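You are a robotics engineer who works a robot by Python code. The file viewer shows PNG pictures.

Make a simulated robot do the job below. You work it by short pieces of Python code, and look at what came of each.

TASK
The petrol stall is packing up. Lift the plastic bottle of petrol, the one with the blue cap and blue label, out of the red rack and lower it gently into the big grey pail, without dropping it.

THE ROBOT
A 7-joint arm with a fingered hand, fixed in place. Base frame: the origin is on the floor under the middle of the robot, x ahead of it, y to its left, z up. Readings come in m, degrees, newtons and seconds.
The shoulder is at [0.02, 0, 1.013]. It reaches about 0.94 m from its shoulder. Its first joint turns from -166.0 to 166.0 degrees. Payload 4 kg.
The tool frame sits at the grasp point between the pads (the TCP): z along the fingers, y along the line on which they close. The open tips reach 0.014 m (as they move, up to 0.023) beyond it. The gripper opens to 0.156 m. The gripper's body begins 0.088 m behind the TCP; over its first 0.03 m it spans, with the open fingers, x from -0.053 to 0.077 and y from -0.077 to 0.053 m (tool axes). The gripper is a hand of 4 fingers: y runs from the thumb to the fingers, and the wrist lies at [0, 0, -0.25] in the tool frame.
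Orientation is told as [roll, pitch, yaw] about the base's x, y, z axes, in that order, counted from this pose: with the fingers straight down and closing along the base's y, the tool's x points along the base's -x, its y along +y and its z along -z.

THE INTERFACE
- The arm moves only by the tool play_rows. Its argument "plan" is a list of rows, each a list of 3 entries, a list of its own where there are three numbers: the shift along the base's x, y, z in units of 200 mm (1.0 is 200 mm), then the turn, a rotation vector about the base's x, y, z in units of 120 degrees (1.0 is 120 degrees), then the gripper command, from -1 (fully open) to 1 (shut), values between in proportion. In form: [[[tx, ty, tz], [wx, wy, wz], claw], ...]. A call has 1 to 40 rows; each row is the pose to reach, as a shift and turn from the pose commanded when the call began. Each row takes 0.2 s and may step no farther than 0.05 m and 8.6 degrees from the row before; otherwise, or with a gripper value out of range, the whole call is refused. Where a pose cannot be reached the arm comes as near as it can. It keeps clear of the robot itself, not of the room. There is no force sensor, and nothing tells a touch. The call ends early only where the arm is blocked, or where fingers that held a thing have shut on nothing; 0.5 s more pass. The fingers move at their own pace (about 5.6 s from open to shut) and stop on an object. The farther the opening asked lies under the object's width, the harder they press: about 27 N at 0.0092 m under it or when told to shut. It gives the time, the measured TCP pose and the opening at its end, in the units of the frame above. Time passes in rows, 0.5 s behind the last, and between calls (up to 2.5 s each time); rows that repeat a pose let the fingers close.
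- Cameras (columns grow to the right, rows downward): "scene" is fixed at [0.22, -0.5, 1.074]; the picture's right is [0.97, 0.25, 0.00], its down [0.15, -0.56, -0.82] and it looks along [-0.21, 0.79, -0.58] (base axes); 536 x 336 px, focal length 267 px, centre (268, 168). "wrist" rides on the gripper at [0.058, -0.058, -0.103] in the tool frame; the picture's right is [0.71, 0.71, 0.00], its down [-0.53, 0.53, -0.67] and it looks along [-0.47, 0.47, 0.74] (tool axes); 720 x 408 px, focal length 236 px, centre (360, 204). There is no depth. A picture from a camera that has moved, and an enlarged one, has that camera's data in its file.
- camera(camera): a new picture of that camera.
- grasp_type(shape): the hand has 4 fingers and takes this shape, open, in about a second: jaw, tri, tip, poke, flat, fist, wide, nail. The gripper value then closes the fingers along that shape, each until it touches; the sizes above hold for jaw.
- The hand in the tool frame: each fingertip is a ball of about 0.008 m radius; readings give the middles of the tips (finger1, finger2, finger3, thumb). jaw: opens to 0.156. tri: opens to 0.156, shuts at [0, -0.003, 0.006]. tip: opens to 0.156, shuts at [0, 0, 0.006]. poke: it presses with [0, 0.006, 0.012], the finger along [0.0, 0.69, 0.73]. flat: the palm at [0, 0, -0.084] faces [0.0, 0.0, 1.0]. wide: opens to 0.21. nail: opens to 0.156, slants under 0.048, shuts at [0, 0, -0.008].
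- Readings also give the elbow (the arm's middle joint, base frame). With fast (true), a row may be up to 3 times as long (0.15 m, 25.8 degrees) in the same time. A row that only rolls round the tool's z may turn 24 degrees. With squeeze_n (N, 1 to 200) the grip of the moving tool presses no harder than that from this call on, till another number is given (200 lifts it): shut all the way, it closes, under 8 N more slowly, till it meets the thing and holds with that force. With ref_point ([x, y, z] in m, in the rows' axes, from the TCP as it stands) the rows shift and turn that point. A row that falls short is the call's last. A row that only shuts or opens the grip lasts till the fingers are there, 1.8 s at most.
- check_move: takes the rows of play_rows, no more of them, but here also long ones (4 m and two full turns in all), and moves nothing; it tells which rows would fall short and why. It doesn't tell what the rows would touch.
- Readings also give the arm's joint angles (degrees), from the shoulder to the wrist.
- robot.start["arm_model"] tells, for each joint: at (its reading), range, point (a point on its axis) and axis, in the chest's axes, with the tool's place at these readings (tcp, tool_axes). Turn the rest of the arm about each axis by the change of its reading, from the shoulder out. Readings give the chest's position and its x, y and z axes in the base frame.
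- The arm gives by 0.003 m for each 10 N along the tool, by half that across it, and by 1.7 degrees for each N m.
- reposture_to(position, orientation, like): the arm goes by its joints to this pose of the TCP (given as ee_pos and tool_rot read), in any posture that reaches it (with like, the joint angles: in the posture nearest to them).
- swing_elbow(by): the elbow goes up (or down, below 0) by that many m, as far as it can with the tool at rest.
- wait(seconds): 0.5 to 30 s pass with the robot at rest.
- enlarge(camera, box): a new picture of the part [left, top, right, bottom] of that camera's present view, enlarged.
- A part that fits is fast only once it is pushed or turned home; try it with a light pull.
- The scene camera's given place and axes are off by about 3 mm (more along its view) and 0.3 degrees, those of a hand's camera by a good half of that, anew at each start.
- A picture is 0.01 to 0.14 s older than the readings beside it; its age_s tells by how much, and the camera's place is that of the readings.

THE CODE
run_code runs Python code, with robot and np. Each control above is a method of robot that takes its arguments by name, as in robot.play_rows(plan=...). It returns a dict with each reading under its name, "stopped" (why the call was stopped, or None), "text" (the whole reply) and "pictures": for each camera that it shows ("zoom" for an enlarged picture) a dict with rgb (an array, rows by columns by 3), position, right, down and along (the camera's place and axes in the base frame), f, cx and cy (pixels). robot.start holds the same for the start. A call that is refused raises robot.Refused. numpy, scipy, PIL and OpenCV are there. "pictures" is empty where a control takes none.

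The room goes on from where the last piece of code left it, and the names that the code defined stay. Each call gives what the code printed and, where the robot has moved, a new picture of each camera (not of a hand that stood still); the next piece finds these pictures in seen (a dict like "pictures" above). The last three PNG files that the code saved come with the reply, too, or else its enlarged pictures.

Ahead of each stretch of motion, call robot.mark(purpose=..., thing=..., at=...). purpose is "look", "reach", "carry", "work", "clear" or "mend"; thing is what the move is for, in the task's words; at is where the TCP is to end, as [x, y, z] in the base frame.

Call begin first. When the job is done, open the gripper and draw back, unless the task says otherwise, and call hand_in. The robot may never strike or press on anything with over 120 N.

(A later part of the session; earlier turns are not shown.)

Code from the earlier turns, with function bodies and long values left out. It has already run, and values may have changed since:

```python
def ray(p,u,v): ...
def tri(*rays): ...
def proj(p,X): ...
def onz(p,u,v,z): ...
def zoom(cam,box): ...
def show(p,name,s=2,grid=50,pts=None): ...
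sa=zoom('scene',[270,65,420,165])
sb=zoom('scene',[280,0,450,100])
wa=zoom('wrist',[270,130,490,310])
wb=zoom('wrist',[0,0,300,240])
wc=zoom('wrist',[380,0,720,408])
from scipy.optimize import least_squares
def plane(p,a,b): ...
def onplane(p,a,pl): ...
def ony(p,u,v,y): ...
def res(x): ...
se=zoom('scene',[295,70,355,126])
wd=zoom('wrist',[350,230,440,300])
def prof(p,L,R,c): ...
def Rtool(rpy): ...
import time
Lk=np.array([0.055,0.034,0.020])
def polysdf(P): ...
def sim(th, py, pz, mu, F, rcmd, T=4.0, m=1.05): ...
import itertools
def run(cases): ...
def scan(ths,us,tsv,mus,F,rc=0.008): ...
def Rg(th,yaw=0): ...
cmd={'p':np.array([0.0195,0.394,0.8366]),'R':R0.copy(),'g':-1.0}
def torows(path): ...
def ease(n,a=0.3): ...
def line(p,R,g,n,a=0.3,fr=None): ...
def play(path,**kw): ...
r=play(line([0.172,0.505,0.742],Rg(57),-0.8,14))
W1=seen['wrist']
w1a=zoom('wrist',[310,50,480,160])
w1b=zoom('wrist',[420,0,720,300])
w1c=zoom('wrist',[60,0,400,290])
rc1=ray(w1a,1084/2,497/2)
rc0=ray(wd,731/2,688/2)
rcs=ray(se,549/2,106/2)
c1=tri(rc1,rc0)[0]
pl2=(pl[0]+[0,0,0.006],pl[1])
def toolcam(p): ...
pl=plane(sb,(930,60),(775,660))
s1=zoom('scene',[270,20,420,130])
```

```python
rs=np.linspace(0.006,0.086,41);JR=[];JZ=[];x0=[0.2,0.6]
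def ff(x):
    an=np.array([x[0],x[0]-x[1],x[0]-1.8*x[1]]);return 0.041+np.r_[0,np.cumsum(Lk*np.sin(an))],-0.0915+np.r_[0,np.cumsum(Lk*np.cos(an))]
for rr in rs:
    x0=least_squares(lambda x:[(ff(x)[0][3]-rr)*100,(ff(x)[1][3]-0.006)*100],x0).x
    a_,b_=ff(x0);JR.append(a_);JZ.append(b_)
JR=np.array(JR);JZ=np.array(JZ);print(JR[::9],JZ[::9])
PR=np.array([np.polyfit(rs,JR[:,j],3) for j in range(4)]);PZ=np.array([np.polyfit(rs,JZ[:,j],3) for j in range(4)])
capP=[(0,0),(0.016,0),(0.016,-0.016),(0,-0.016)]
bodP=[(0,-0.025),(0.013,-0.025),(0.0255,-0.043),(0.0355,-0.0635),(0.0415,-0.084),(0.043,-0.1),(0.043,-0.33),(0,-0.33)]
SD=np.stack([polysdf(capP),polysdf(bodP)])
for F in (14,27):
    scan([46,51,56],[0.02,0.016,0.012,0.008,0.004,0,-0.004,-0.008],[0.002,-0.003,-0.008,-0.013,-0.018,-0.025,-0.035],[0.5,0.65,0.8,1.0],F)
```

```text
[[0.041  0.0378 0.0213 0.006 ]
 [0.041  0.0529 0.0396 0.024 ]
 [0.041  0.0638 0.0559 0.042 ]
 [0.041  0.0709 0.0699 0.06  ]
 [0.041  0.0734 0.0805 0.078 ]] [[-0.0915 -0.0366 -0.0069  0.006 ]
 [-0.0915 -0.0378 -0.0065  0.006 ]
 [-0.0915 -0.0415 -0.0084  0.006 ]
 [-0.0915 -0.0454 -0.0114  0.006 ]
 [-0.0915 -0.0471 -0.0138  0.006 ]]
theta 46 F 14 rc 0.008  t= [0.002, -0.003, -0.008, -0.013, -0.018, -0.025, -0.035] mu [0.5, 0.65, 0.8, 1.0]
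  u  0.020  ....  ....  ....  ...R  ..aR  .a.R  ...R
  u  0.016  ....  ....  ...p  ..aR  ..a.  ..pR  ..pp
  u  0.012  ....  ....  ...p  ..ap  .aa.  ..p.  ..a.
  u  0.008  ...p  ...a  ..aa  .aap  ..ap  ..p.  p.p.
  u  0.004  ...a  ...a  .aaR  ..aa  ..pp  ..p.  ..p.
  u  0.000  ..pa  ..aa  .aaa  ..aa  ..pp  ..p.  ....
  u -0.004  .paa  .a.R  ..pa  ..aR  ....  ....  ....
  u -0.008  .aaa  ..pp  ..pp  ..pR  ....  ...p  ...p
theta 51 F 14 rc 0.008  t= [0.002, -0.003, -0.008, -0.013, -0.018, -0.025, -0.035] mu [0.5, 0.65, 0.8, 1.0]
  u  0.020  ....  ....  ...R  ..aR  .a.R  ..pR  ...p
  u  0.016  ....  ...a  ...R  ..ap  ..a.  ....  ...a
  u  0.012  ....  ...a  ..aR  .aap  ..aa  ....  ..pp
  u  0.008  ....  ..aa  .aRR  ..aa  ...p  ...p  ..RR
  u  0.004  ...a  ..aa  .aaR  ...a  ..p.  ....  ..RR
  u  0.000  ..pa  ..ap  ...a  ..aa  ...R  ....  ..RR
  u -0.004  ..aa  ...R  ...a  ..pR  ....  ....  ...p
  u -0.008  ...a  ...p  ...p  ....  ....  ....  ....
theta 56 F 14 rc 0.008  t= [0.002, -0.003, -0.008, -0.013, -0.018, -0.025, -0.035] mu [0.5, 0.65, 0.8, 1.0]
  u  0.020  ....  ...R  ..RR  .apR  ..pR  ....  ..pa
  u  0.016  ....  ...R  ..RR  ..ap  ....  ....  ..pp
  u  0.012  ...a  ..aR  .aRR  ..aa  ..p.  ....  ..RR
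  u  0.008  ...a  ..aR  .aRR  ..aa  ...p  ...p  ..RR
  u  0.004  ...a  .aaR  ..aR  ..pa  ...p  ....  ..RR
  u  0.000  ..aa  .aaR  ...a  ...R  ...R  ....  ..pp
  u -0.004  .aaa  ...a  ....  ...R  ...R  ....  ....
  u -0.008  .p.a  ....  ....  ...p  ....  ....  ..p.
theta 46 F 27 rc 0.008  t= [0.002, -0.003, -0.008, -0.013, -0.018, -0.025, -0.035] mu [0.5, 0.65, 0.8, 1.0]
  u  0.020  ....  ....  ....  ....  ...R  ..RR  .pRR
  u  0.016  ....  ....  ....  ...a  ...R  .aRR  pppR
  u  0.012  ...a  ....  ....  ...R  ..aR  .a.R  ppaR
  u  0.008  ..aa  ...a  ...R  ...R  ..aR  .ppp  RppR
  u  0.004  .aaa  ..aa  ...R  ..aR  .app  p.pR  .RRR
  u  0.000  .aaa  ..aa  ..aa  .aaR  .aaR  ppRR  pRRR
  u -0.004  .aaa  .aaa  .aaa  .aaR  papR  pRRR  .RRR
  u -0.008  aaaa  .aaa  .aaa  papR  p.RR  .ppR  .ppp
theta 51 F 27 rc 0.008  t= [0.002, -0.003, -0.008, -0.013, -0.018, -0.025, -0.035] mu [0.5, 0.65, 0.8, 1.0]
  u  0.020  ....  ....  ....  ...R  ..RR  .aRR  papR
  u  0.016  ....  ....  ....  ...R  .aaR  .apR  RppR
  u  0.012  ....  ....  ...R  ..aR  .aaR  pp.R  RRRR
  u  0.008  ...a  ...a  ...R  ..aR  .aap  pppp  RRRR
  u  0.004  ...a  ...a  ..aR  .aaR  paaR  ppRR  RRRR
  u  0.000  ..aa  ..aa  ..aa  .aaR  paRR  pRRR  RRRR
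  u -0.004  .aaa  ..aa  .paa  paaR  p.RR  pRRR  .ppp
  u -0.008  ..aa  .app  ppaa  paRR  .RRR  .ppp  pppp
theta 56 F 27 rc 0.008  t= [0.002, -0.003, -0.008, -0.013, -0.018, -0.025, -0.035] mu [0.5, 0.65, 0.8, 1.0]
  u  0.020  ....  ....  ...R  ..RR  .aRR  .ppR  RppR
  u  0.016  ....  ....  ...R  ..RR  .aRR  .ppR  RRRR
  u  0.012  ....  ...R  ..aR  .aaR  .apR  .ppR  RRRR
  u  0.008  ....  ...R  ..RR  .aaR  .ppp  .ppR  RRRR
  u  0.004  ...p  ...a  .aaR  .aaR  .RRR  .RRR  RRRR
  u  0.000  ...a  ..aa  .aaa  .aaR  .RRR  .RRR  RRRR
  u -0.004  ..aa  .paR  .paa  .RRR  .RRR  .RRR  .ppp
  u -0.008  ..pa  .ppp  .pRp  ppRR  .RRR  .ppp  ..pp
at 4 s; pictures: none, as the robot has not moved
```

```python
ringP=[(0,-0.0205),(0.016,-0.0205),(0.016,-0.0225),(0,-0.0225)]
neckP=[(0,-0.005),(0.0127,-0.005),(0.0127,-0.03),(0,-0.03)]
fullP=[(0,-0.016),(0.016,-0.016),(0.016,-0.03),(0,-0.03)]
SD=np.stack([polysdf(P) for P in (capP,bodP,ringP,neckP,fullP)])
def sim2(th,py,pz,mu,F,rcmd,geo,wait,m,phs,T=5.0):
    N=len(th);dt=5e-4;k=9000.;kt=7000.
    ez=np.stack([0*th,np.sin(th),-np.cos(th)],-1);eu=np.stack([0*th,np.cos(th),np.sin(th)],-1);ex=np.array([1.,0,0])
    er=np.stack([(ex+eu),(ex-eu)],1)/np.sqrt(2);tcp=np.stack([0*th,py,pz],-1)
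    hc=0.205;c=np.tile([0,0,-hc],(N,1));v=np.zeros((N,3));a=np.zeros(N);w=np.zeros(N);I=m*0.0056
    r=np.full((N,2),0.078);rd=np.zeros((N,2));zf=np.zeros((N,2));zd=np.zeros((N,2));U=np.zeros((N,2,3,3));Us=np.zeros((N,2))
    ts=np.linspace(-1,1,13);H=[];pi=np.stack([0*geo,0*geo+1,geo+2],-1)[:,None,:];tou=np.zeros((N,2),bool);Fc=np.where(wait,3.,F)
    def look(X,pidx):
        sh=(N,)+(1,)*(X.ndim-2);d=X-c.reshape(sh+(3,));ca=np.cos(a).reshape(sh);sa_=np.sin(a).reshape(sh)
        yb=d[...,1]*ca+d[...,2]*sa_;h=-d[...,1]*sa_+d[...,2]*ca-hc;rho=np.hypot(d[...,0],yb)
        i=np.clip(np.rint(rho/0.0005),0,399).astype(int);j=np.clip(np.rint((h+0.4)/0.0005),0,1199).astype(int)
        s=SD[pidx,i,j];D=s[...,0]+s[...,1]*(rho-i*0.0005)+s[...,2]*(h+0.4-j*0.0005);ny=s[...,1]*yb/rho
        return D,np.stack([s[...,1]*d[...,0]/rho,ny*ca-s[...,2]*sa_,ny*sa_+s[...,2]*ca],-1)
    def pt(J,tt): return J[:,:,2,None]+np.maximum(tt,0)*(J[:,:,3]-J[:,:,2])[:,:,None]+np.maximum(-tt,0)*(J[:,:,1]-J[:,:,2])[:,:,None]
    for it in range(int(T/dt)):
        t=it*dt
        pw=np.stack([r**3,r**2,r,1+0*r],-1);dp=np.stack([3*r**2,2*r,1+0*r,0*r],-1)
        J=tcp[:,None,None]+(pw@PR.T)[...,None]*er[:,:,None]+(pw@PZ.T+zf[...,None])[...,None]*ez[:,None,None]
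        if it%10==0:
            dJ=(dp@PR.T)[...,None]*er[:,:,None]+(dp@PZ.T)[...,None]*ez[:,None,None]
            D,_=look(pt(J,ts[:,None])[:,:,None],pi[...,None]);tt=ts[D.argmin(-1)][...,None];dX=pt(dJ,tt)
        X=pt(J,tt);D,n=look(X,pi);pen=0.0083-D;C=X-n*D[...,None]-c[:,None,None];W=w[:,None,None]
        vr=v[:,None,None]+np.stack([0*C[...,0],-W*C[...,2],W*C[...,1]],-1)-dX*rd[:,:,None,None]-ez[:,None,None]*zd[:,:,None,None]
        vn=(vr*n).sum(-1);fn=np.where(pen>0,np.maximum(k*pen+10*vn,0),0)
        vt=vr-vn[...,None]*n;U+=vt*dt;U*=1-dt/3;U-=(U*n).sum(-1,keepdims=True)*n
        lim=mu[:,None,None]*fn;U*=np.minimum(1,lim/(kt*np.sqrt((U*U).sum(-1))+1e-9))[...,None]
        ft=-kt*U-8*vt;ft*=np.minimum(1,lim/(np.sqrt((ft*ft).sum(-1))+1e-9))[...,None]
        f=-fn[...,None]*n+ft
        Fb=2*f.sum((1,2));Fb[:,0]=0;Tq=2*(C[...,1]*f[...,2]-C[...,2]*f[...,1]).sum((1,2))
        Q=-(f*dX).sum((2,3));Qz=-(f*ez[:,None,None]).sum((2,3))
        tou|=(fn.sum(-1)>0.3)|(r<rcmd[:,None]+0.001)
        Fc=np.where(tou.all(1),np.minimum(F,Fc+dt*100),Fc)
        Fl=np.where(wait[:,None]&~tou.all(1)[:,None],np.where(tou,0.2,5),Fc[:,None])
        rc=np.maximum(0.078-0.06*t,rcmd)[:,None]
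        rd=(rd+dt/0.1*(Q+np.clip(5900*(rc-r),-Fl,Fl)))/(1+dt*60/0.1);r=np.clip(r+rd*dt,0.006,0.086)
        zd=(zd+dt/0.1*(Qz-8000*zf))/(1+dt*60/0.1);zf+=zd*dt
        zs=-0.33-max(0,t-1.6)*0.1
        if t<2.4:
          for q,sg in enumerate((-1,1)):
            cy=sg*0.036*np.cos(a)+0.125*np.sin(a);cz=sg*0.036*np.sin(a)-0.125*np.cos(a)
            p_=zs-c[:,2]-cz;fz=np.where(p_>0,np.maximum(3e4*p_-80*(v[:,2]+w*cy),0),0)
            Us[:,q]=np.clip(Us[:,q]+(v[:,1]-w*cz)*dt,-0.6*fz/1e4,0.6*fz/1e4);fy=-1e4*Us[:,q]
            Fb[:,1]+=fy;Fb[:,2]+=fz;Tq+=cy*fz-cz*fy
        ph=np.radians(np.interp(t,[2.1,2.6,3.0,3.5],[0,12,12,0])+phs*np.interp(t,[3.5,4.3],[0,1]))
        Fb+=(m*9.81)[:,None]*np.stack([0*ph,-np.sin(ph),-np.cos(ph)],-1)*np.interp(t,[4.3,4.6],[1,1.3])
        v+=Fb/m[:,None]*dt;v*=1-dt*1.0;w+=(Tq-0.03*w)/I*dt;c=c+v*dt;a=a+w*dt
        if it%400==399: H.append(np.c_[np.degrees(a),c[:,1]-hc*np.sin(a),c[:,2]+hc*np.cos(a),r])
    return np.array(H)
def scan2(thd,us,tsv,rc=0.008,K=24):
    rng=np.random.default_rng(0)
    V=np.c_[np.linspace(0.7,1.2,K),rng.permutation(np.linspace(13,27,K)),np.arange(K)%3,(np.arange(K)//3)%2,rng.uniform(0.9,1.15,K),rng.normal(0,0.001,(K,2))]
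    G=np.array(list(itertools.product(us,tsv)));u=np.repeat(G[:,0],K);t=np.repeat(G[:,1],K);V=np.tile(V,(len(G),1))
    th=np.radians(thd)+0*u
    py=-(u*np.cos(th)+t*np.sin(th))+V[:,5];pz=-0.022-(u*np.sin(th)-t*np.cos(th))+V[:,6]
    H=sim2(th,py,pz,V[:,0],V[:,1],rc+0*u,V[:,2].astype(int),V[:,3]>0,V[:,4],min(0,50-thd)+0*u)
    ok=(H[-1,:,2]>-0.06).reshape(len(us),len(tsv),K);rig=((np.abs(H[8:,:,0]).max(0)<7)&(H[-1,:,2]>-0.008)).reshape(ok.shape)
    print('theta',thd,'rc',rc,'t',tsv)
    for j,b in enumerate(us): print('  u %6.3f '%b,'  '.join('%2d/%2d'%(o.sum(),g.sum()) for o,g in zip(ok[j],rig[j])))
    return H
t0=time.time()
for thd in (47,56):
    H=scan2(thd,[0.018,0.012,0.007,0.002,-0.003,-0.008,-0.014,-0.02],[0.006,0.001,-0.004,-0.009,-0.014,-0.02,-0.035])
print(time.time()-t0)
```

```text
theta 47 rc 0.008 t [0.006, 0.001, -0.004, -0.009, -0.014, -0.02, -0.035]
  u  0.018  23/ 0  14/ 0  12/ 2  14/ 9  18/14  24/14  22/13
  u  0.012  24/ 0  20/ 0  15/ 1  18/10  20/12  23/11  23/ 7
  u  0.007  24/ 0  23/ 0  18/ 0  20/ 8  23/10  24/ 3  24/19
  u  0.002  24/ 0  23/ 0  23/ 2  22/ 3  24/ 5  23/11  24/24
  u -0.003  24/ 0  24/ 0  24/ 4  24/ 2  24/12  23/21  24/23
  u -0.008  24/ 8  24/ 0  24/ 0  24/11  22/19  21/18  24/ 0
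  u -0.014  24/18  24/11  24/ 4  23/20  22/12  18/ 0  21/ 0
  u -0.020  24/17  24/21  24/20  22/ 4  17/ 0  19/ 0  14/ 0
theta 56 rc 0.008 t [0.006, 0.001, -0.004, -0.009, -0.014, -0.02, -0.035]
  u  0.018  10/ 0  12/ 2  17/ 8  20/10  24/11  18/10  24/ 0
  u  0.012  12/ 0  17/ 1  19/11  23/11  23/ 5  22/ 0  24/16
  u  0.007  14/ 0  16/ 0  23/ 5  24/11  23/ 3  23/ 5  24/ 5
  u  0.002  19/ 0  18/ 0  22/ 0  23/ 2  24/15  23/22  24/ 0
  u -0.003  23/ 0  23/ 0  22/ 0  22/ 0  22/18  23/23  21/ 0
  u -0.008  21/ 3  24/ 0  23/ 0  20/ 3  16/12  22/ 5  16/ 0
  u -0.014  21/ 6  24/ 2  22/ 0  17/ 8  19/ 3  18/ 0   9/ 0
  u -0.020  24/ 0  24/ 1  22/ 1  21/ 0  15/ 0  21/ 0   0/ 0
77.2720193862915
at 4 s; pictures: none, as the robot has not moved
```

```python
t0=time.time()
us=[0.02,0.015,0.01,0.006,0.002,-0.002];tsv=[-0.024,-0.029,-0.034,-0.039,-0.044,-0.05]
for thd in (46,49,52):
    H=scan2(thd,us,tsv)
    print(np.round(np.median(H[-1].reshape(len(us),len(tsv),24,5)[...,3:],2)*1000).astype(int).reshape(len(us),-1))
print(time.time()-t0)
```

```text
theta 46 rc 0.008 t [-0.024, -0.029, -0.034, -0.039, -0.044, -0.05]
  u  0.020  21/16  23/23  21/17  21/14  24/14  24/11
  u  0.015  20/12  20/16  23/13  24/10  24/ 5  24/10
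  u  0.010  21/ 4  21/ 6  22/ 7  24/10  24/18  24/23
  u  0.006  24/ 4  24/ 2  24/12  24/23  24/24  24/24
  u  0.002  23/13  24/17  23/22  24/24  24/24  24/23
  u -0.002  23/21  22/21  24/24  24/23  24/18  24/ 1
[[27 60 27 63 25 64 23 67 21 68 11 70]
 [21 58 22 64 18 65 11 68 10 69  9 70]
 [ 9 57  9 61  9 65 10 68  9 69  9 70]
 [ 9 59  9 62  9 66  9 68  9 69  9 69]
 [ 9 60  9 63  9 66  9 68  8 68  8 68]
 [ 9 61  9 63  8 66  8 67  8 67  8 67]]
theta 49 rc 0.008 t [-0.024, -0.029, -0.034, -0.039, -0.044, -0.05]
  u  0.020  21/20  20/17  22/13  24/11  24/10  24/ 5
  u  0.015  19/10  22/13  22/10  24/ 5  24/ 7  24/21
  u  0.010  23/ 3  21/ 4  23/ 9  24/20  24/23  24/24
  u  0.006  24/ 3  23/ 6  24/22  24/24  24/24  24/24
  u  0.002  24/17  23/20  24/24  24/24  24/23  24/ 7
  u -0.002  22/22  23/22  24/23  24/17  24/ 0  24/ 0
[[26 63 25 64 21 67 11 68 10 69  9 70]
 [ 9 58 18 65 10 67  9 68  9 69  9 70]
 [ 9 60  9 63  9 67  9 68  9 69  9 69]
 [ 9 61  9 64  9 67  9 68  9 69  8 68]
 [ 9 61  9 64  9 67  8 68  8 68  8 67]
 [ 9 62  8 64  8 66  8 67  8 67  8 66]]
theta 52 rc 0.008 t [-0.024, -0.029, -0.034, -0.039, -0.044, -0.05]
  u  0.020  16/16  22/14  23/11  24/ 5  24/ 4  24/12
  u  0.015  22/ 9  22/ 9  23/ 3  24/ 6  24/19  24/20
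  u  0.010  23/ 0  23/ 4  24/20  24/24  24/24  24/17
  u  0.006  23/ 8  23/16  24/24  24/24  24/24  24/ 0
  u  0.002  23/20  24/22  24/24  24/23  24/ 6  24/ 0
  u -0.002  23/23  23/22  24/16  23/ 1  24/ 0  23/ 0
[[24 64 21 66 10 68  9 69  9 70  9 69]
 [ 9 60  9 65  9 68  9 69  9 69  9 69]
 [ 9 61  8 65  9 68  9 68  9 69  8 68]
 [ 9 62  8 65  9 68  8 68  8 68  8 67]
 [ 9 62  9 65  8 67  8 67  8 67  8 65]
 [ 8 62  8 64  8 66  8 66  8 65  8 63]]
67.79565167427063
at 4 s; pictures: none, as the robot has not moved
```

```python
robot.mark(purpose='reach',thing='plastic bottle of petrol',at=[0.171,0.654,0.696])
r=play(line([0.171,0.653,0.696],Rg(49),-1,10,a=0.4))
W2=seen.get('wrist')
w2=robot.camera(camera='wrist')['pictures']['wrist'];show(w2,'w2.png')
s2=zoom('scene',[280,40,380,130]); show(s2,'s2.png',pts=np.array(r['ee_pos'])+np.array(r['fingertips'])@Rtool(r['tool_rot']).T)
```

```text
clock: 6.2
ee_pos: [0.1697, 0.653, 0.6953]
tool_rot: [39.4, 32.2, -32.9]
width: 0.1544
shape: jaw
fingertips: [[0.0864, -0.0001, 0.006], [-0.0006, 0.0864, 0.007], [-0.0859, 0.0004, 0.0063], [0.0001, -0.0864, 0.0055]]
joint angles: [-28.1, 78.7, 57.0, 97.7, 33.8, -24.7, -52.2]
elbow: [0.2891, 0.1808, 1.0574]
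joints allow a turn about the tool's z of: [270.0, -260.0]
chest position: [-0.001, -0.0016, 1.0131]
chest axes: [[1.0, 0.0, 0.0], [0.0, 1.0, 0.0], [0.0, 0.0, 1.0]]
stopped None
cmd [0.171 0.653 0.696] err [-0.0013  0.     -0.0007] rot err [ 0.1652 -0.171   0.2212]
at 6 s; pictures: scene, wrist, w2.png, s2.png
```

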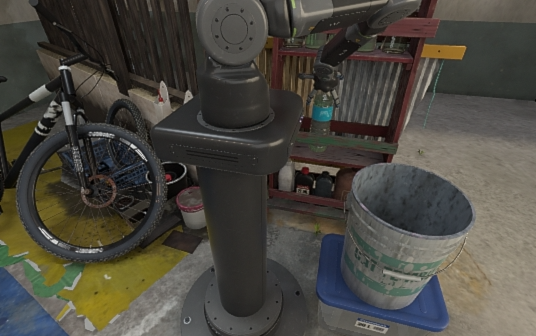

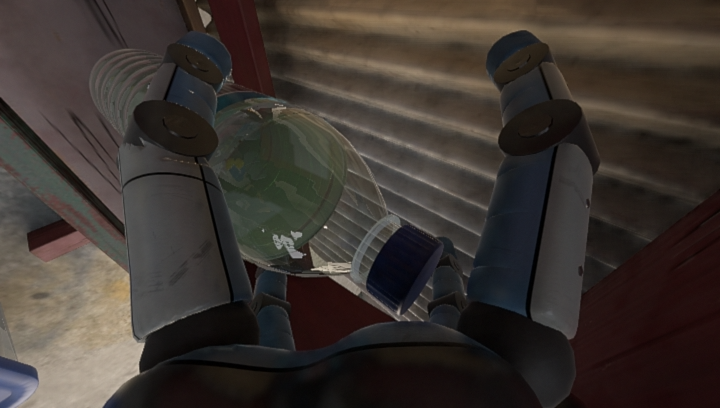

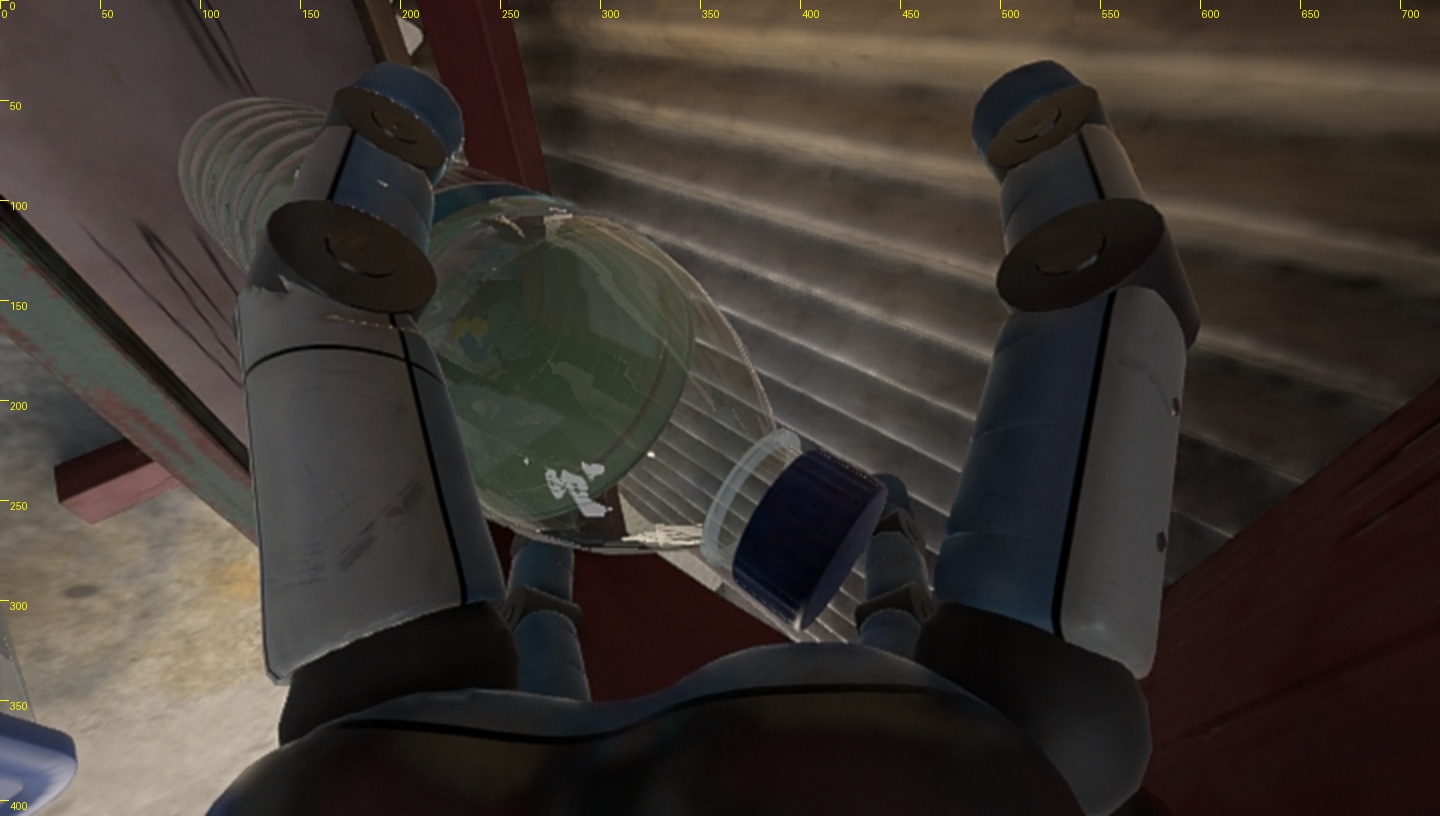

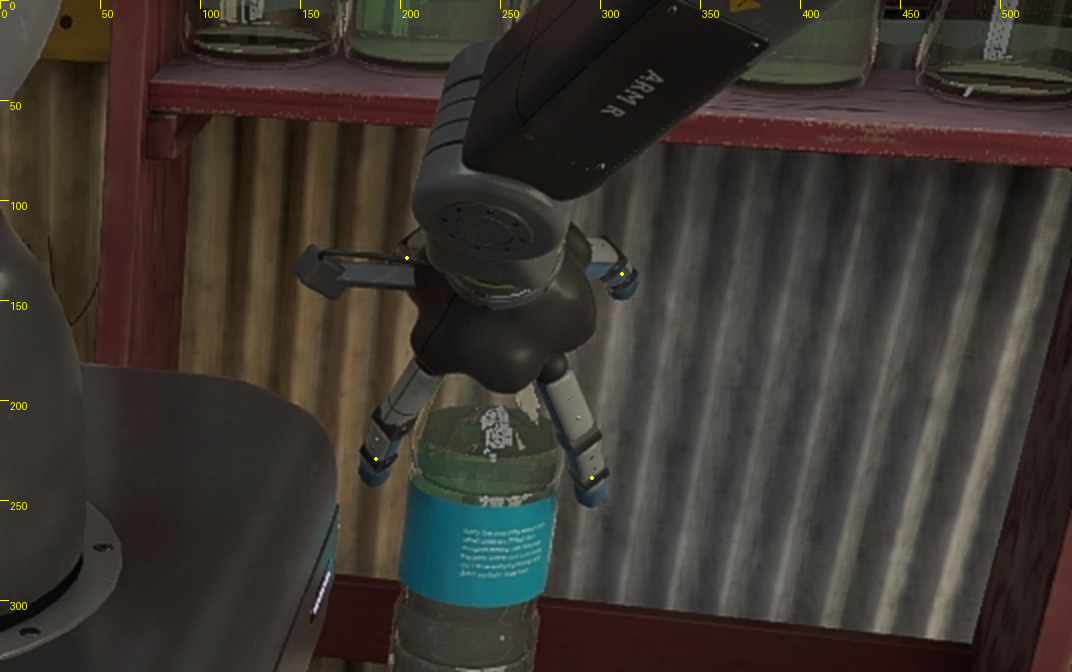

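```python
rc2=ray(w2,845/2,558/2)
print(tri(rc2,rc1),tri(rc2,rc0),tri(rc2,rc1,rc0))
c2=tri(rc2,rc1,rc0)[0]
for n,L,R in [('cap top',(885,484),(803,630)),('ring',(792,429),(712,568))]:
    print(n,*prof(w2,L,R,c2))
Rm=Rtool(r['tool_rot']);pm=np.array(r['ee_pos'])
def inhand(X,pm,Rm):
    q=Rm.T@(np.array(X)-pm);return np.array([(q[1]-q[0])/2**.5,(q[0]+q[1])/2**.5,q[2]])
print('neck side,u,t',inhand(c2-[0,0,0.022],pm,Rm))
print('tips mid',ony(s2,375/2,471/2,0.617),ony(s2,591/2,491/2,0.617),'bottle',prof(s2,(408,483),(559,495),np.array([0.171,0.627])))
print('shelf knot',tri(ray(w2,185/2,272/2),ray(sa,630/2,604/2)),tri(ray(w2,185/2,272/2),ray(wa,508/2,355/2)))
```

```text
(array([0.1685, 0.6267, 0.751 ]), [np.float64(0.0011400501218090634), np.float64(0.0011400501218091687)]) (array([0.1703, 0.6271, 0.7511]), [np.float64(0.0011471731867702328), np.float64(0.0011471731867703343)]) (array([0.1691, 0.6264, 0.7509]), [np.float64(0.0014059134641906603), np.float64(0.001234092365527789), np.float64(0.0012729969220253805)])
cap top [0.1664 0.626  0.7521] 0.0154
ring [0.1663 0.6254 0.731 ] 0.0164
neck side,u,t [-0.0006  0.008  -0.0421]
tips mid [0.1089 0.617  0.6379] [0.2317 0.617  0.6382] bottle (array([0.1712, 0.6253, 0.63  ]), np.float64(0.0432))
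shelf knot (array([0.2811, 0.5718, 0.4133]), [np.float64(0.08004664394044145), np.float64(0.08004664394044132)]) (array([0.1775, 0.5433, 0.601 ]), [np.float64(0.04656853931214011), np.float64(0.046568539312140306)])
at 6 s; pictures: none, as the robot has not moved
```

```python
r=play([(cmd['p'],cmd['R'],1)]*4)
w3=robot.camera(camera='wrist')['pictures']['wrist'];show(w3,'w3.png')
s3=zoom('scene',[270,50,390,160]); show(s3,'s3.png')
```

```text
clock: 12.5
ee_pos: [0.1693, 0.6537, 0.6985]
tool_rot: [39.4, 32.5, -33.1]
width: 0.0392
shape: jaw
fingertips: [[-0.0078, -0.0144, 0.0043], [-0.0125, -0.0055, 0.0052], [-0.0386, 0.0111, 0.0016], [-0.0004, -0.0338, 0.0032]]
joint angles: [-28.1, 78.4, 57.1, 97.7, 34.2, -24.5, -52.2]
elbow: [0.2899, 0.1782, 1.062]
joints allow a turn about the tool's z of: [270.0, -260.0]
chest position: [-0.001, -0.0017, 1.0131]
chest axes: [[1.0, 0.0, 0.0], [0.0, 1.0, 0.0001], [0.0, -0.0001, 1.0]]
stopped None
cmd [0.171 0.653 0.696] err [-0.0017  0.0007  0.0025] rot err [0.3288 0.08   0.0205]
at 13 s; pictures: scene, wrist, w3.png, s3.png
```

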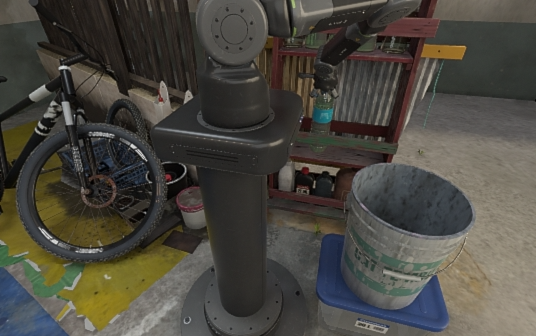

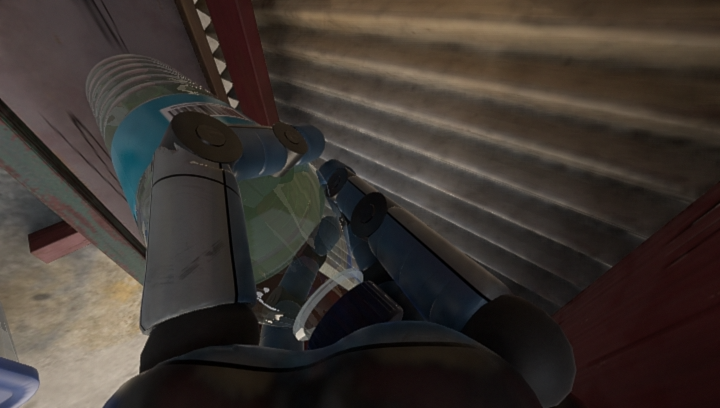

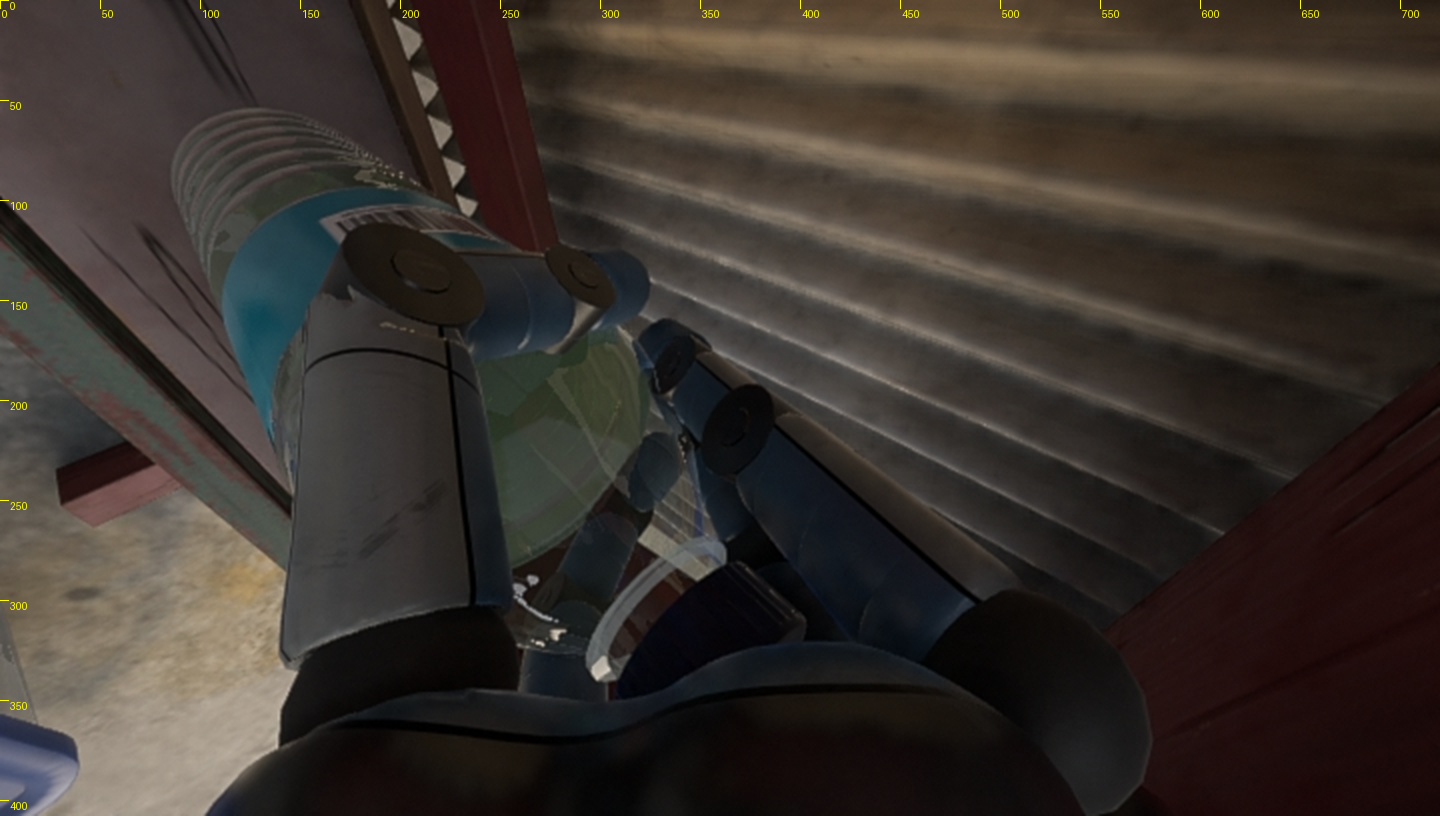

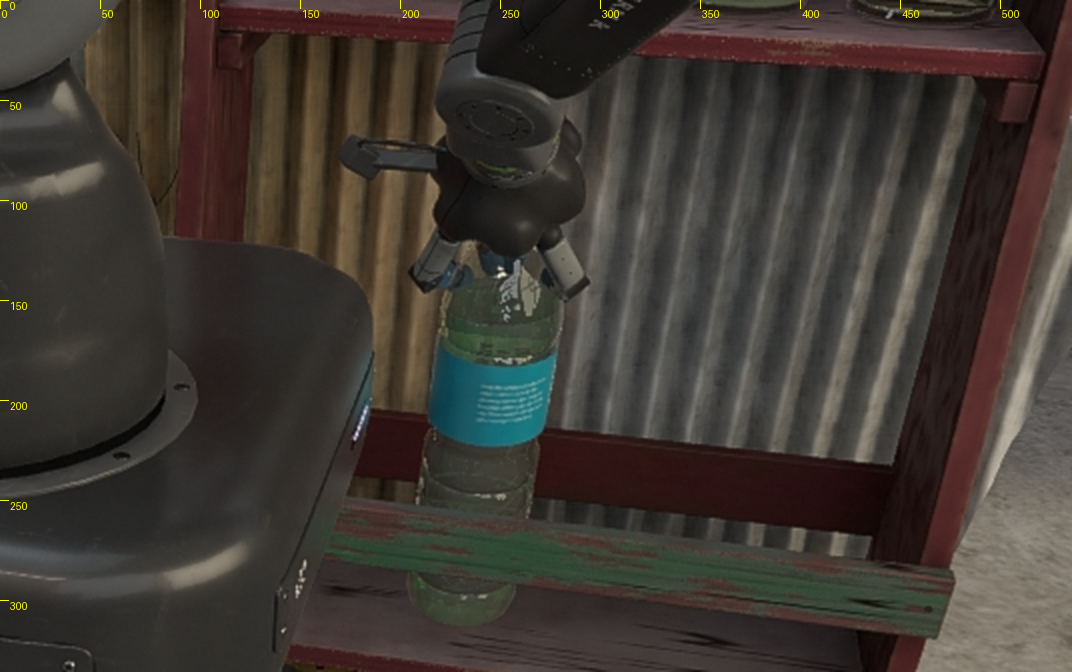

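```python
Rm=Rtool(r['tool_rot']);pm=np.array(r['ee_pos'])
print(pm+np.array(r['fingertips'])@Rm.T)
o,d1=ray(w3,722/2,543/2);o,d2=ray(w3,597/2,680/2)
an=np.arccos(d1@d2)/2;dm=(d1+d2)/np.linalg.norm(d1+d2);print('ring',o+dm*0.0168/np.sin(an))
o,d1=ray(w2,792/2,429/2);o,d2=ray(w2,712/2,568/2)
an=np.arccos(d1@d2)/2;dm=(d1+d2)/np.linalg.norm(d1+d2);print('ring before',o+dm*0.0168/np.sin(an))
print('base front now',onz(s3,461/2,626/2,0.415),'before',onz(sa,352/2,587/2,0.415))
def sim3(N,hand,T,mu,geo,m,kl,kz,r0=0.06,rb=0.04,rec=0.25):
    # hand(t)-> th,py,pz,F,rc (arrays), relative to the cap top's first place
    dt=5e-4;k=9000.;kt=7000.;ex=np.array([1.,0,0]);Z=np.zeros(N)
    hc=0.2;hb=0.13;c=np.tile([0,0,-hc],(N,1));v=np.zeros((N,3));a=Z.copy();w=Z.copy();I=m*0.0056
    q=np.zeros((N,2,3));q[...,0]=r0;qd=np.zeros((N,2,3));U=np.zeros((N,2,3,3));Us=np.zeros((N,3))
    H=[];pi=np.stack([0*geo,0*geo+1,geo+2],-1)[:,None,:];Xp=None;tou=np.zeros((N,2),bool)
    for it in range(int(T/dt)):
        t=it*dt;th,py,pz,F,rc=[x+Z for x in hand(t)]
        ez=np.stack([Z,np.sin(th),-np.cos(th)],-1);eu=np.stack([Z,np.cos(th),np.sin(th)],-1)
        er=np.stack([(ex+eu),(ex-eu)],1)/np.sqrt(2);el=er[:,::-1]
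        X=(np.stack([Z,py,pz],-1)[:,None]+q[...,:1]*er+q[...,1:2]*el+(q[...,2:]+0.006)*ez[:,None])[:,:,None]
        Xd=0 if Xp is None else (X-Xp)/dt;Xp=X
        d=X-c[:,None,None];ca=np.cos(a)[:,None,None];sa_=np.sin(a)[:,None,None]
        yb=d[...,1]*ca+d[...,2]*sa_;h=-d[...,1]*sa_+d[...,2]*ca-hc;rho=np.hypot(d[...,0],yb)
        i=np.clip(np.rint(rho/0.0005),0,399).astype(int);j=np.clip(np.rint((h+0.4)/0.0005),0,1199).astype(int)
        s=SD[pi,i,j];D=s[...,0]+s[...,1]*(rho-i*0.0005)+s[...,2]*(h+0.4-j*0.0005);ny=s[...,1]*yb/rho
        n=np.stack([s[...,1]*d[...,0]/rho,ny*ca-s[...,2]*sa_,ny*sa_+s[...,2]*ca],-1)
        pen=0.0083-D;C=d-n*D[...,None];W=w[:,None,None]
        vr=v[:,None,None]+np.stack([0*C[...,0],-W*C[...,2],W*C[...,1]],-1)-Xd
        vn=(vr*n).sum(-1);fn=np.where(pen>0,np.maximum(k*pen+10*vn,0),0)
        vt=vr-vn[...,None]*n;U+=vt*dt;U*=1-dt/3;U-=(U*n).sum(-1,keepdims=True)*n
        lim=mu[:,None,None]*fn;U*=np.minimum(1,lim/(kt*np.sqrt((U*U).sum(-1))+1e-9))[...,None]
        ft=-kt*U-8*vt;ft*=np.minimum(1,lim/(np.sqrt((ft*ft).sum(-1))+1e-9))[...,None]
        f=-fn[...,None]*n+ft
        Fb=2*f.sum((1,2));Fb[:,0]=0;Fh=Fb.copy();Tq=2*(C[...,1]*f[...,2]-C[...,2]*f[...,1]).sum((1,2))
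        ff_=-f.sum(2);ff_[...,0]+=np.maximum(0.0055-X[:,:,0,0],0)*2e4
        tou|=fn.sum(-1)>0.1
        Fl=np.where(tou.all(1)[:,None]|(t>1.2),F[:,None],np.where(tou,0.1,2.5))
        Q=np.stack([(ff_*er).sum(-1)+np.clip(5900*(rc[:,None]-q[...,0]),-Fl,Fl),(ff_*el).sum(-1)-kl[:,None]*q[...,1],(ff_*ez[:,None]).sum(-1)-kz[:,None]*q[...,2]],-1)
        qd=(qd+dt/0.08*Q)/(1+dt*30/0.08);q=q+qd*dt
        for e,sg in enumerate((-1,1)):
            cy=sg*rb*np.cos(a)+hb*np.sin(a);cz=sg*rb*np.sin(a)-hb*np.cos(a)
            p_=-0.33-c[:,2]-cz;fz=np.where(p_>0,np.maximum(3e4*p_-80*(v[:,2]+w*cy),0),0)
            Us[:,e]=np.clip(Us[:,e]+(v[:,1]-w*cz)*dt,-0.5*fz/1e4,0.5*fz/1e4);fy=-1e4*Us[:,e]
            Fb[:,1]+=fy;Fb[:,2]+=fz;Tq+=cy*fz-cz*fy
        cy=-0.079-c[:,1];cz=-0.213-c[:,2];yb=cy*np.cos(a)+cz*np.sin(a);h=-cy*np.sin(a)+cz*np.cos(a)
        fr=np.where((yb>-0.043)&(yb<-0.035)&(h>-hb),(yb+0.043)*2e4,0)
        Us[:,2]=np.clip(Us[:,2]+(-v[:,1]*np.sin(a)+v[:,2]*np.cos(a))*dt,-0.5*fr/1e4,0.5*fr/1e4);fa=-1e4*Us[:,2]
        fy=fr*np.cos(a)-fa*np.sin(a);fz=fr*np.sin(a)+fa*np.cos(a);Fb[:,1]+=fy;Fb[:,2]+=fz-m*9.81;Tq+=cy*fz-cz*fy
        v+=Fb/m[:,None]*dt;v*=1-dt*1.0;w+=(Tq-0.02*w)/I*dt;c=c+v*dt;a=a+w*dt
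        if (it+1)%int(rec/dt)==0: H.append(np.c_[np.degrees(a),1000*(c[:,1]-hc*np.sin(a)),1000*(c[:,2]+hc*np.cos(a)),1000*q.reshape(N,6),Fh[:,2],fr])
    return np.array(H)
def tcp_for(th,u,t,ny=0,nz=-0.022):
    return ny-(u*np.cos(th)+t*np.sin(th)),nz-(u*np.sin(th)-t*np.cos(th))
G=np.array(list(itertools.product([0.4,0.6,0.8,1.0],[10,18,27],[500,1200])));N=len(G)
th=np.radians(49)
H=sim3(N,lambda t:(th,*tcp_for(th,0.008,-0.042),np.minimum(G[:,1],3+max(0,t-1.2)*40),-0.03),3.0,G[:,0],np.ones(N,int),np.full(N,1.05),G[:,2],np.full(N,3000.),r0=0.08)
for g,h in zip(G,H[-1]): print(g,np.round(h,0))
```

```text
[[0.1646 0.6467 0.6838]
 [0.1742 0.6494 0.6855]
 [0.2044 0.6423 0.6827]
 [0.1457 0.6404 0.6781]]
ring [0.1786 0.601  0.7301]
ring before [0.1692 0.6272 0.7298]
base front now [0.176  0.5863 0.415 ] before [0.1753 0.5874 0.415 ]
[  0.4  10.  500. ] [  7. -43.   2. -11.  18.   0. -13.  20.   0.  -1.   0.]
[   0.4   10.  1200. ] [  4. -23.   2.  -1.   8.   0.  -2.   8.   0.  -0.   0.]
[  0.4  18.  500. ] [ 12. -69.   1. -27.  33.   0. -27.  33.  -0.  -0.   0.]
[   0.4   18.  1200. ] [  6. -37.   2.  -8.  14.   0.  -9.  15.  -0.  -0.   0.]
[  0.4  27.  500. ] [ 12. -69.   1. -27.  33.   0. -27.  33.  -0.   0.   0.]
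[   0.4   27.  1200. ] [  9. -50.   2. -17.  22.   0. -17.  22.  -0.  -1.   0.]
[  0.6  10.  500. ] [  7. -42.   2. -11.  18.   0. -13.  20.   0.  -1.   0.]
[   0.6   10.  1200. ] [ 1. -4. -0.  9. -1. -0. 66.  4. -0. -8.  0.]
[  0.6  18.  500. ] [ 12. -69.   1. -27.  33.   0. -27.  33.   0.  -0.   0.]
[   0.6   18.  1200. ] [  6. -37.   2.  -8.  14.   0.  -9.  15.   0.  -0.   0.]
[  0.6  27.  500. ] [ 12. -69.   1. -27.  33.   0. -27.  33.   0.   0.   0.]
[   0.6   27.  1200. ] [  9. -50.   2. -17.  22.   0. -17.  22.  -0.  -1.   0.]
[  0.8  10.  500. ] [ 0. -1. -0. 12. -1. -0. 65.  5. -0. -4.  0.]
[   0.8   10.  1200. ] [ 0. -1. -0. 12. -0. -0. 69.  2. -0. -4.  0.]
[  0.8  18.  500. ] [ 12. -69.   1. -27.  33.   0. -27.  33.   0.  -0.   0.]
[   0.8   18.  1200. ] [ 0. -3. -0.  9. -1.  0. 65.  4. -1. -9.  0.]
[  0.8  27.  500. ] [ 12. -69.   1. -27.  33.   0. -27.  33.  -0.   0.   0.]
[   0.8   27.  1200. ] [  9. -51.   2. -17.  22.   0. -17.  22.  -0.   0.   0.]
[  1.  10. 500.] [ 0. -0. -0. 13. -0.  0. 69.  1. -0. -1.  0.]
[   1.   10. 1200.] [ 0. -0. -0. 13. -0.  0. 70.  1. -0. -2.  0.]
[  1.  18. 500.] [ 0. -1. -0. 11. -0.  0. 65.  4. -0. -4.  0.]
[   1.   18. 1200.] [ 0. -1. -0. 11. -0.  0. 69.  1. -0. -3.  0.]
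[  1.  27. 500.] [ 12. -69.   1. -27.  33.   0. -27.  33.   0.   0.   0.]
[   1.   27. 1200.] [ 0. -1. -0. 10. -1. -0. 66.  2. -0. -6.  0.]
at 13 s; pictures: none, as the robot has not moved
```

```python
def variants(K,nG,seed=1):
    rng=np.random.default_rng(seed)
    V=np.c_[np.linspace(0.5,1.1,K),rng.permutation(np.linspace(10,27,K)),np.arange(K)%3,rng.uniform(500,1500,K),rng.uniform(1500,5000,K),rng.uniform(0.9,1.15,K),rng.normal(0,0.001,(K,2))]
    return np.tile(V,(nG,1))
def sm(t,a,b): 
    s=np.clip((t-a)/(b-a),0,1);return s*s*(3-2*s)
K=24
def arc(ph,rb=0.04): return -rb+rb*np.cos(ph)-0.308*np.sin(ph),-0.33+rb*np.sin(ph)+0.308*np.cos(ph)
def table(ok,us,tsv,lab,ok2=None):
    print(lab,'t',tsv);ok=ok.reshape(len(us),len(tsv),K)
    for j,b in enumerate(us): print('  u %6.3f '%b,'  '.join('%2d'%o.sum() for o in ok[j]), '' if ok2 is None else ok2.reshape(ok.shape)[j].sum(-1))
us=[0.002,-0.002,-0.006,-0.01,-0.014];tsv=[0.016,0.012,0.008,0.004,0.0]
G=np.repeat(np.array(list(itertools.product(us,tsv))),K,0);V=variants(K,len(G)//K);N=len(G)
def direct(t):
    th=np.radians(48);ny=-0.07*sm(t,2,3.2);nz=-0.022+0.16*sm(t,1.8,4.2)
    return (th,)+tcp_for(th,G[:,0],G[:,1],ny+V[:,6],nz+V[:,7])+(np.minimum(V[:,1],2+max(0,t-1.0)*40),0.008)
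t0=time.time()
H=sim3(N,direct,6,V[:,0],V[:,2].astype(int),V[:,5],V[:,3],V[:,4]);table(H[-1,:,2]>100,us,tsv,'direct')
for Fl,rcl in ((2,0.008),(5,0.008),(5,0.026)):
    def piv(t):
        s=sm(t,1.4,3.0);th=np.radians(48-35*s);ny,nz=arc(np.radians(13)*s);nz=nz+0.16*sm(t,3.8,5.8)
        return (th,)+tcp_for(th,G[:,0]*(1-s),G[:,1]*(1-s)+0.006*s,ny+V[:,6],nz+V[:,7])+(np.minimum(V[:,1],Fl+max(0,t-3.2)*50),rcl if t<3.2 else 0.008)
    H=sim3(N,piv,7,V[:,0],V[:,2].astype(int),V[:,5],V[:,3],V[:,4]);table(H[-1,:,2]>100,us,tsv,'pivot %s %s'%(Fl,rcl),np.abs(H[11,:,0]-13)<2)
print(time.time()-t0)
```

```text
direct t [0.016, 0.012, 0.008, 0.004, 0.0]
  u  0.002  17  22  24  23  16 
  u -0.002  21  24  24  21  14 
  u -0.006  13  23  22  16  13 
  u -0.010   6  19  21  14   7 
  u -0.014   4  16  18  13   5 
pivot 2 0.008 t [0.016, 0.012, 0.008, 0.004, 0.0]
  u  0.002  14  18  18  23  24 [ 0  0  0  8 23]
  u -0.002  17  18  21  24  24 [ 2  2  4 21 23]
  u -0.006  18  21  24  24  24 [ 3 16 23 24 18]
  u -0.010  18  24  23  23  23 [ 4 23 16 13  1]
  u -0.014  18  24  23  22  22 [ 4 23  1  0  1]
pivot 5 0.008 t [0.016, 0.012, 0.008, 0.004, 0.0]
  u  0.002  16  19  19  24  24 [ 0  0  2 19 23]
  u -0.002  20  22  24  24  23 [ 7 18 22 23 23]
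  u -0.006  19  24  23  23  23 [ 8 23 22 18  8]
  u -0.010  18  24  23  20  18 [ 7 24  4  1  1]
  u -0.014  18  23  23  16  15 [ 7 20  1  1  1]
pivot 5 0.026 t [0.016, 0.012, 0.008, 0.004, 0.0]
  u  0.002  24  24  24  24  24 [21 24 24 24 24]
  u -0.002  24  24  24  24  24 [24 24 24 24 24]
  u -0.006  24  24  24  24  24 [24 24 24 24 24]
  u -0.010  24  24  24  24  24 [24 24 23 24 24]
  u -0.014  24  24  24  24  23 [23 24 24 23 23]
65.659672498703
at 13 s; pictures: none, as the robot has not moved
```

```python
def gw(w): return 1-2*w/0.156
robot.mark(purpose='mend',thing='plastic bottle of petrol',at=[0.171,0.625,0.735])
P=[(p,R,gw(0.13)) for p,R,g in line([0.1715,0.652,0.711],Rg(49),0,9,a=0.4)]
r=play(P+[P[-1]]*2)
w4=robot.camera(camera='wrist')['pictures']['wrist'];show(w4,'w4.png')
s4=zoom('scene',[270,50,390,160]); show(s4,'s4.png')
```

```text
clock: 15.9
ee_pos: [0.172, 0.653, 0.7103]
tool_rot: [39.1, 32.1, -33.2]
width: 0.1308
shape: jaw
fingertips: [[0.0729, 0.0, 0.0064], [0.0005, 0.0738, 0.006], [-0.0733, 0.0003, 0.0062], [-0.0001, -0.0729, 0.0056]]
joint angles: [-28.2, 75.5, 56.6, 98.8, 36.8, -23.8, -52.3]
elbow: [0.2881, 0.1802, 1.0725]
joints allow a turn about the tool's z of: [270.0, -260.0]
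chest position: [-0.001, -0.0016, 1.0131]
chest axes: [[1.0, 0.0, 0.0], [0.0, 1.0, 0.0], [0.0, 0.0, 1.0]]
stopped None
cmd [0.1715 0.652  0.711 ] err [ 0.0005  0.001  -0.0007] rot err [-0.1024 -0.116   0.0811]
at 16 s; pictures: scene, wrist, w4.png, s4.png
```

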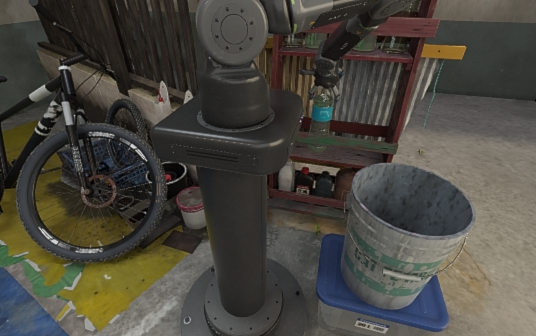

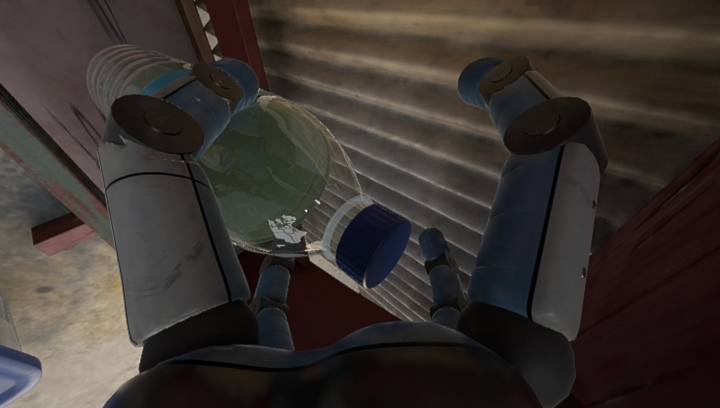

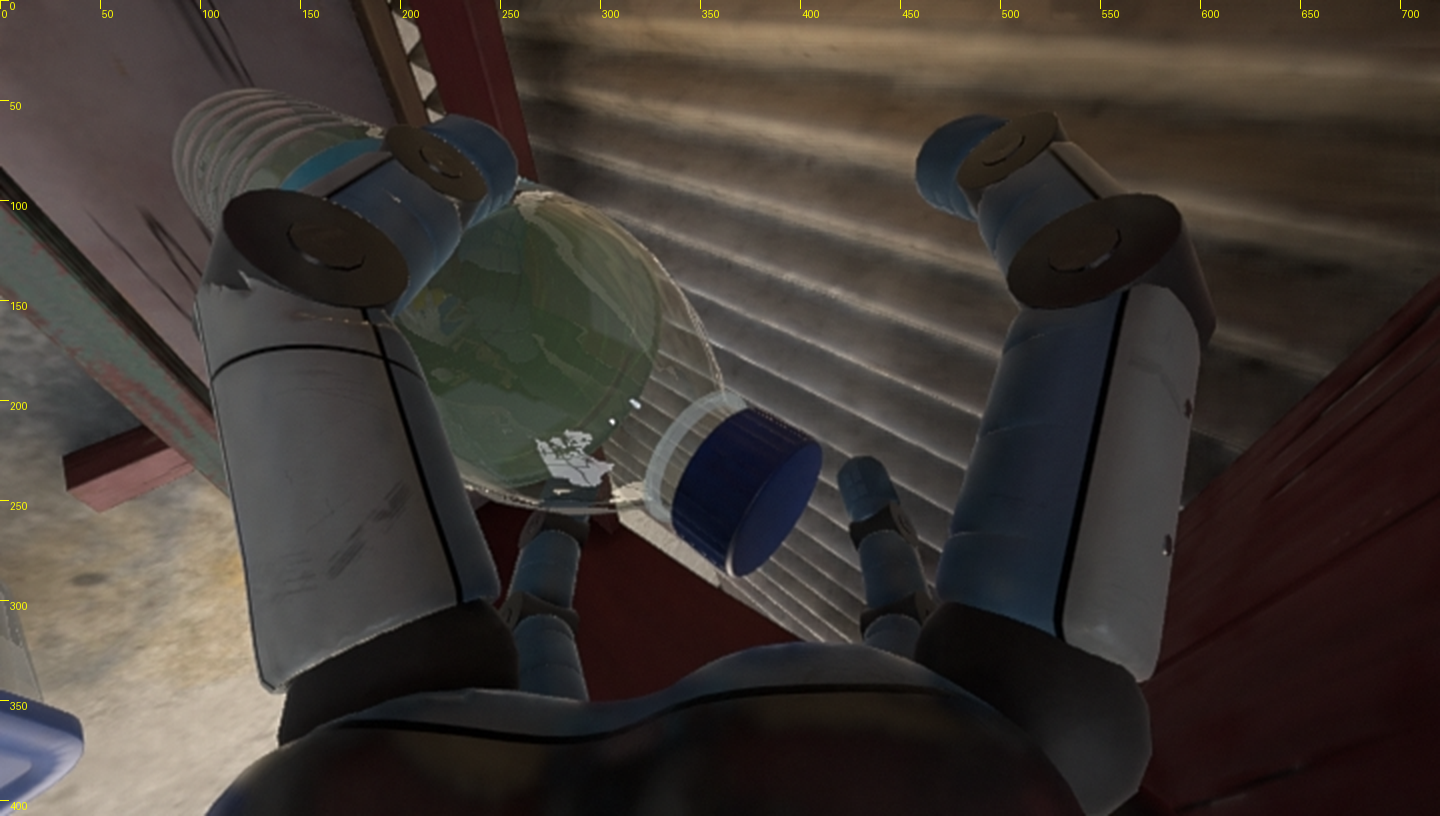

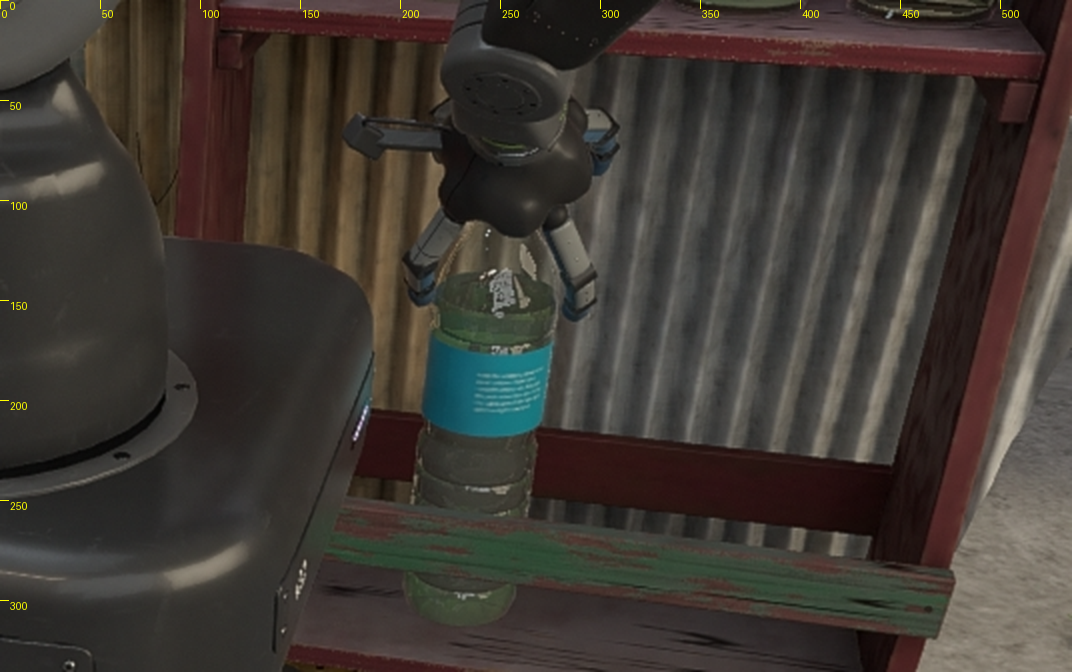

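```python
def ringpos(p,a,b,R=0.0168):
    o,d1=ray(p,a[0]/2,a[1]/2);o,d2=ray(p,b[0]/2,b[1]/2)
    an=np.arccos(d1@d2)/2;dm=(d1+d2)/np.linalg.norm(d1+d2);return o+dm*R/np.sin(an)
print(onz(w4,774/2,508/2,0.751),ringpos(w4,(738,392),(655,522)))
print(prof(s4,(430,332),(553,343),np.array([0.171,0.627])))
w4b=robot.camera(camera='wrist')['pictures']['wrist'];show(w4b,'w4b.png')
def pose_neck(n,thd,u,t,yaw=0):
    R=Rg(thd,yaw);eu=(R[:,0]+R[:,1])/2**.5
    return np.array(n)-u*eu-t*R[:,2],R
n0=np.array([0.170,0.627,0.729])
test=[(*pose_neck(n0,48,-0.003,0.006),0),(*pose_neck([0.17,0.557,0.73],14,0,0.006),0),(*pose_neck([0.17,0.55,0.87],14,0,0.006),0),(*pose_neck([0.25,0.42,0.95],0,0,0.006),0),(*pose_neck([0.445,0.117,0.96],0,0,0.006,-45),0),(*pose_neck([0.445,0.117,0.55],0,0,0.006,-45),0)]
print(robot.check_move(plan=torows(test))['text'])
```

```text
[0.1642 0.6218 0.751 ] [0.166  0.623  0.7292]
(array([0.17  , 0.6253, 0.6309]), np.float64(0.0431))
every row is in reach
fingertips at the last pose, as now bent (base frame): [[0.445, 0.19, 0.549], [0.518, 0.117, 0.55], [0.445, 0.044, 0.55], [0.372, 0.117, 0.55]]
at 16 s; pictures: scene, wrist, w4b.png
```

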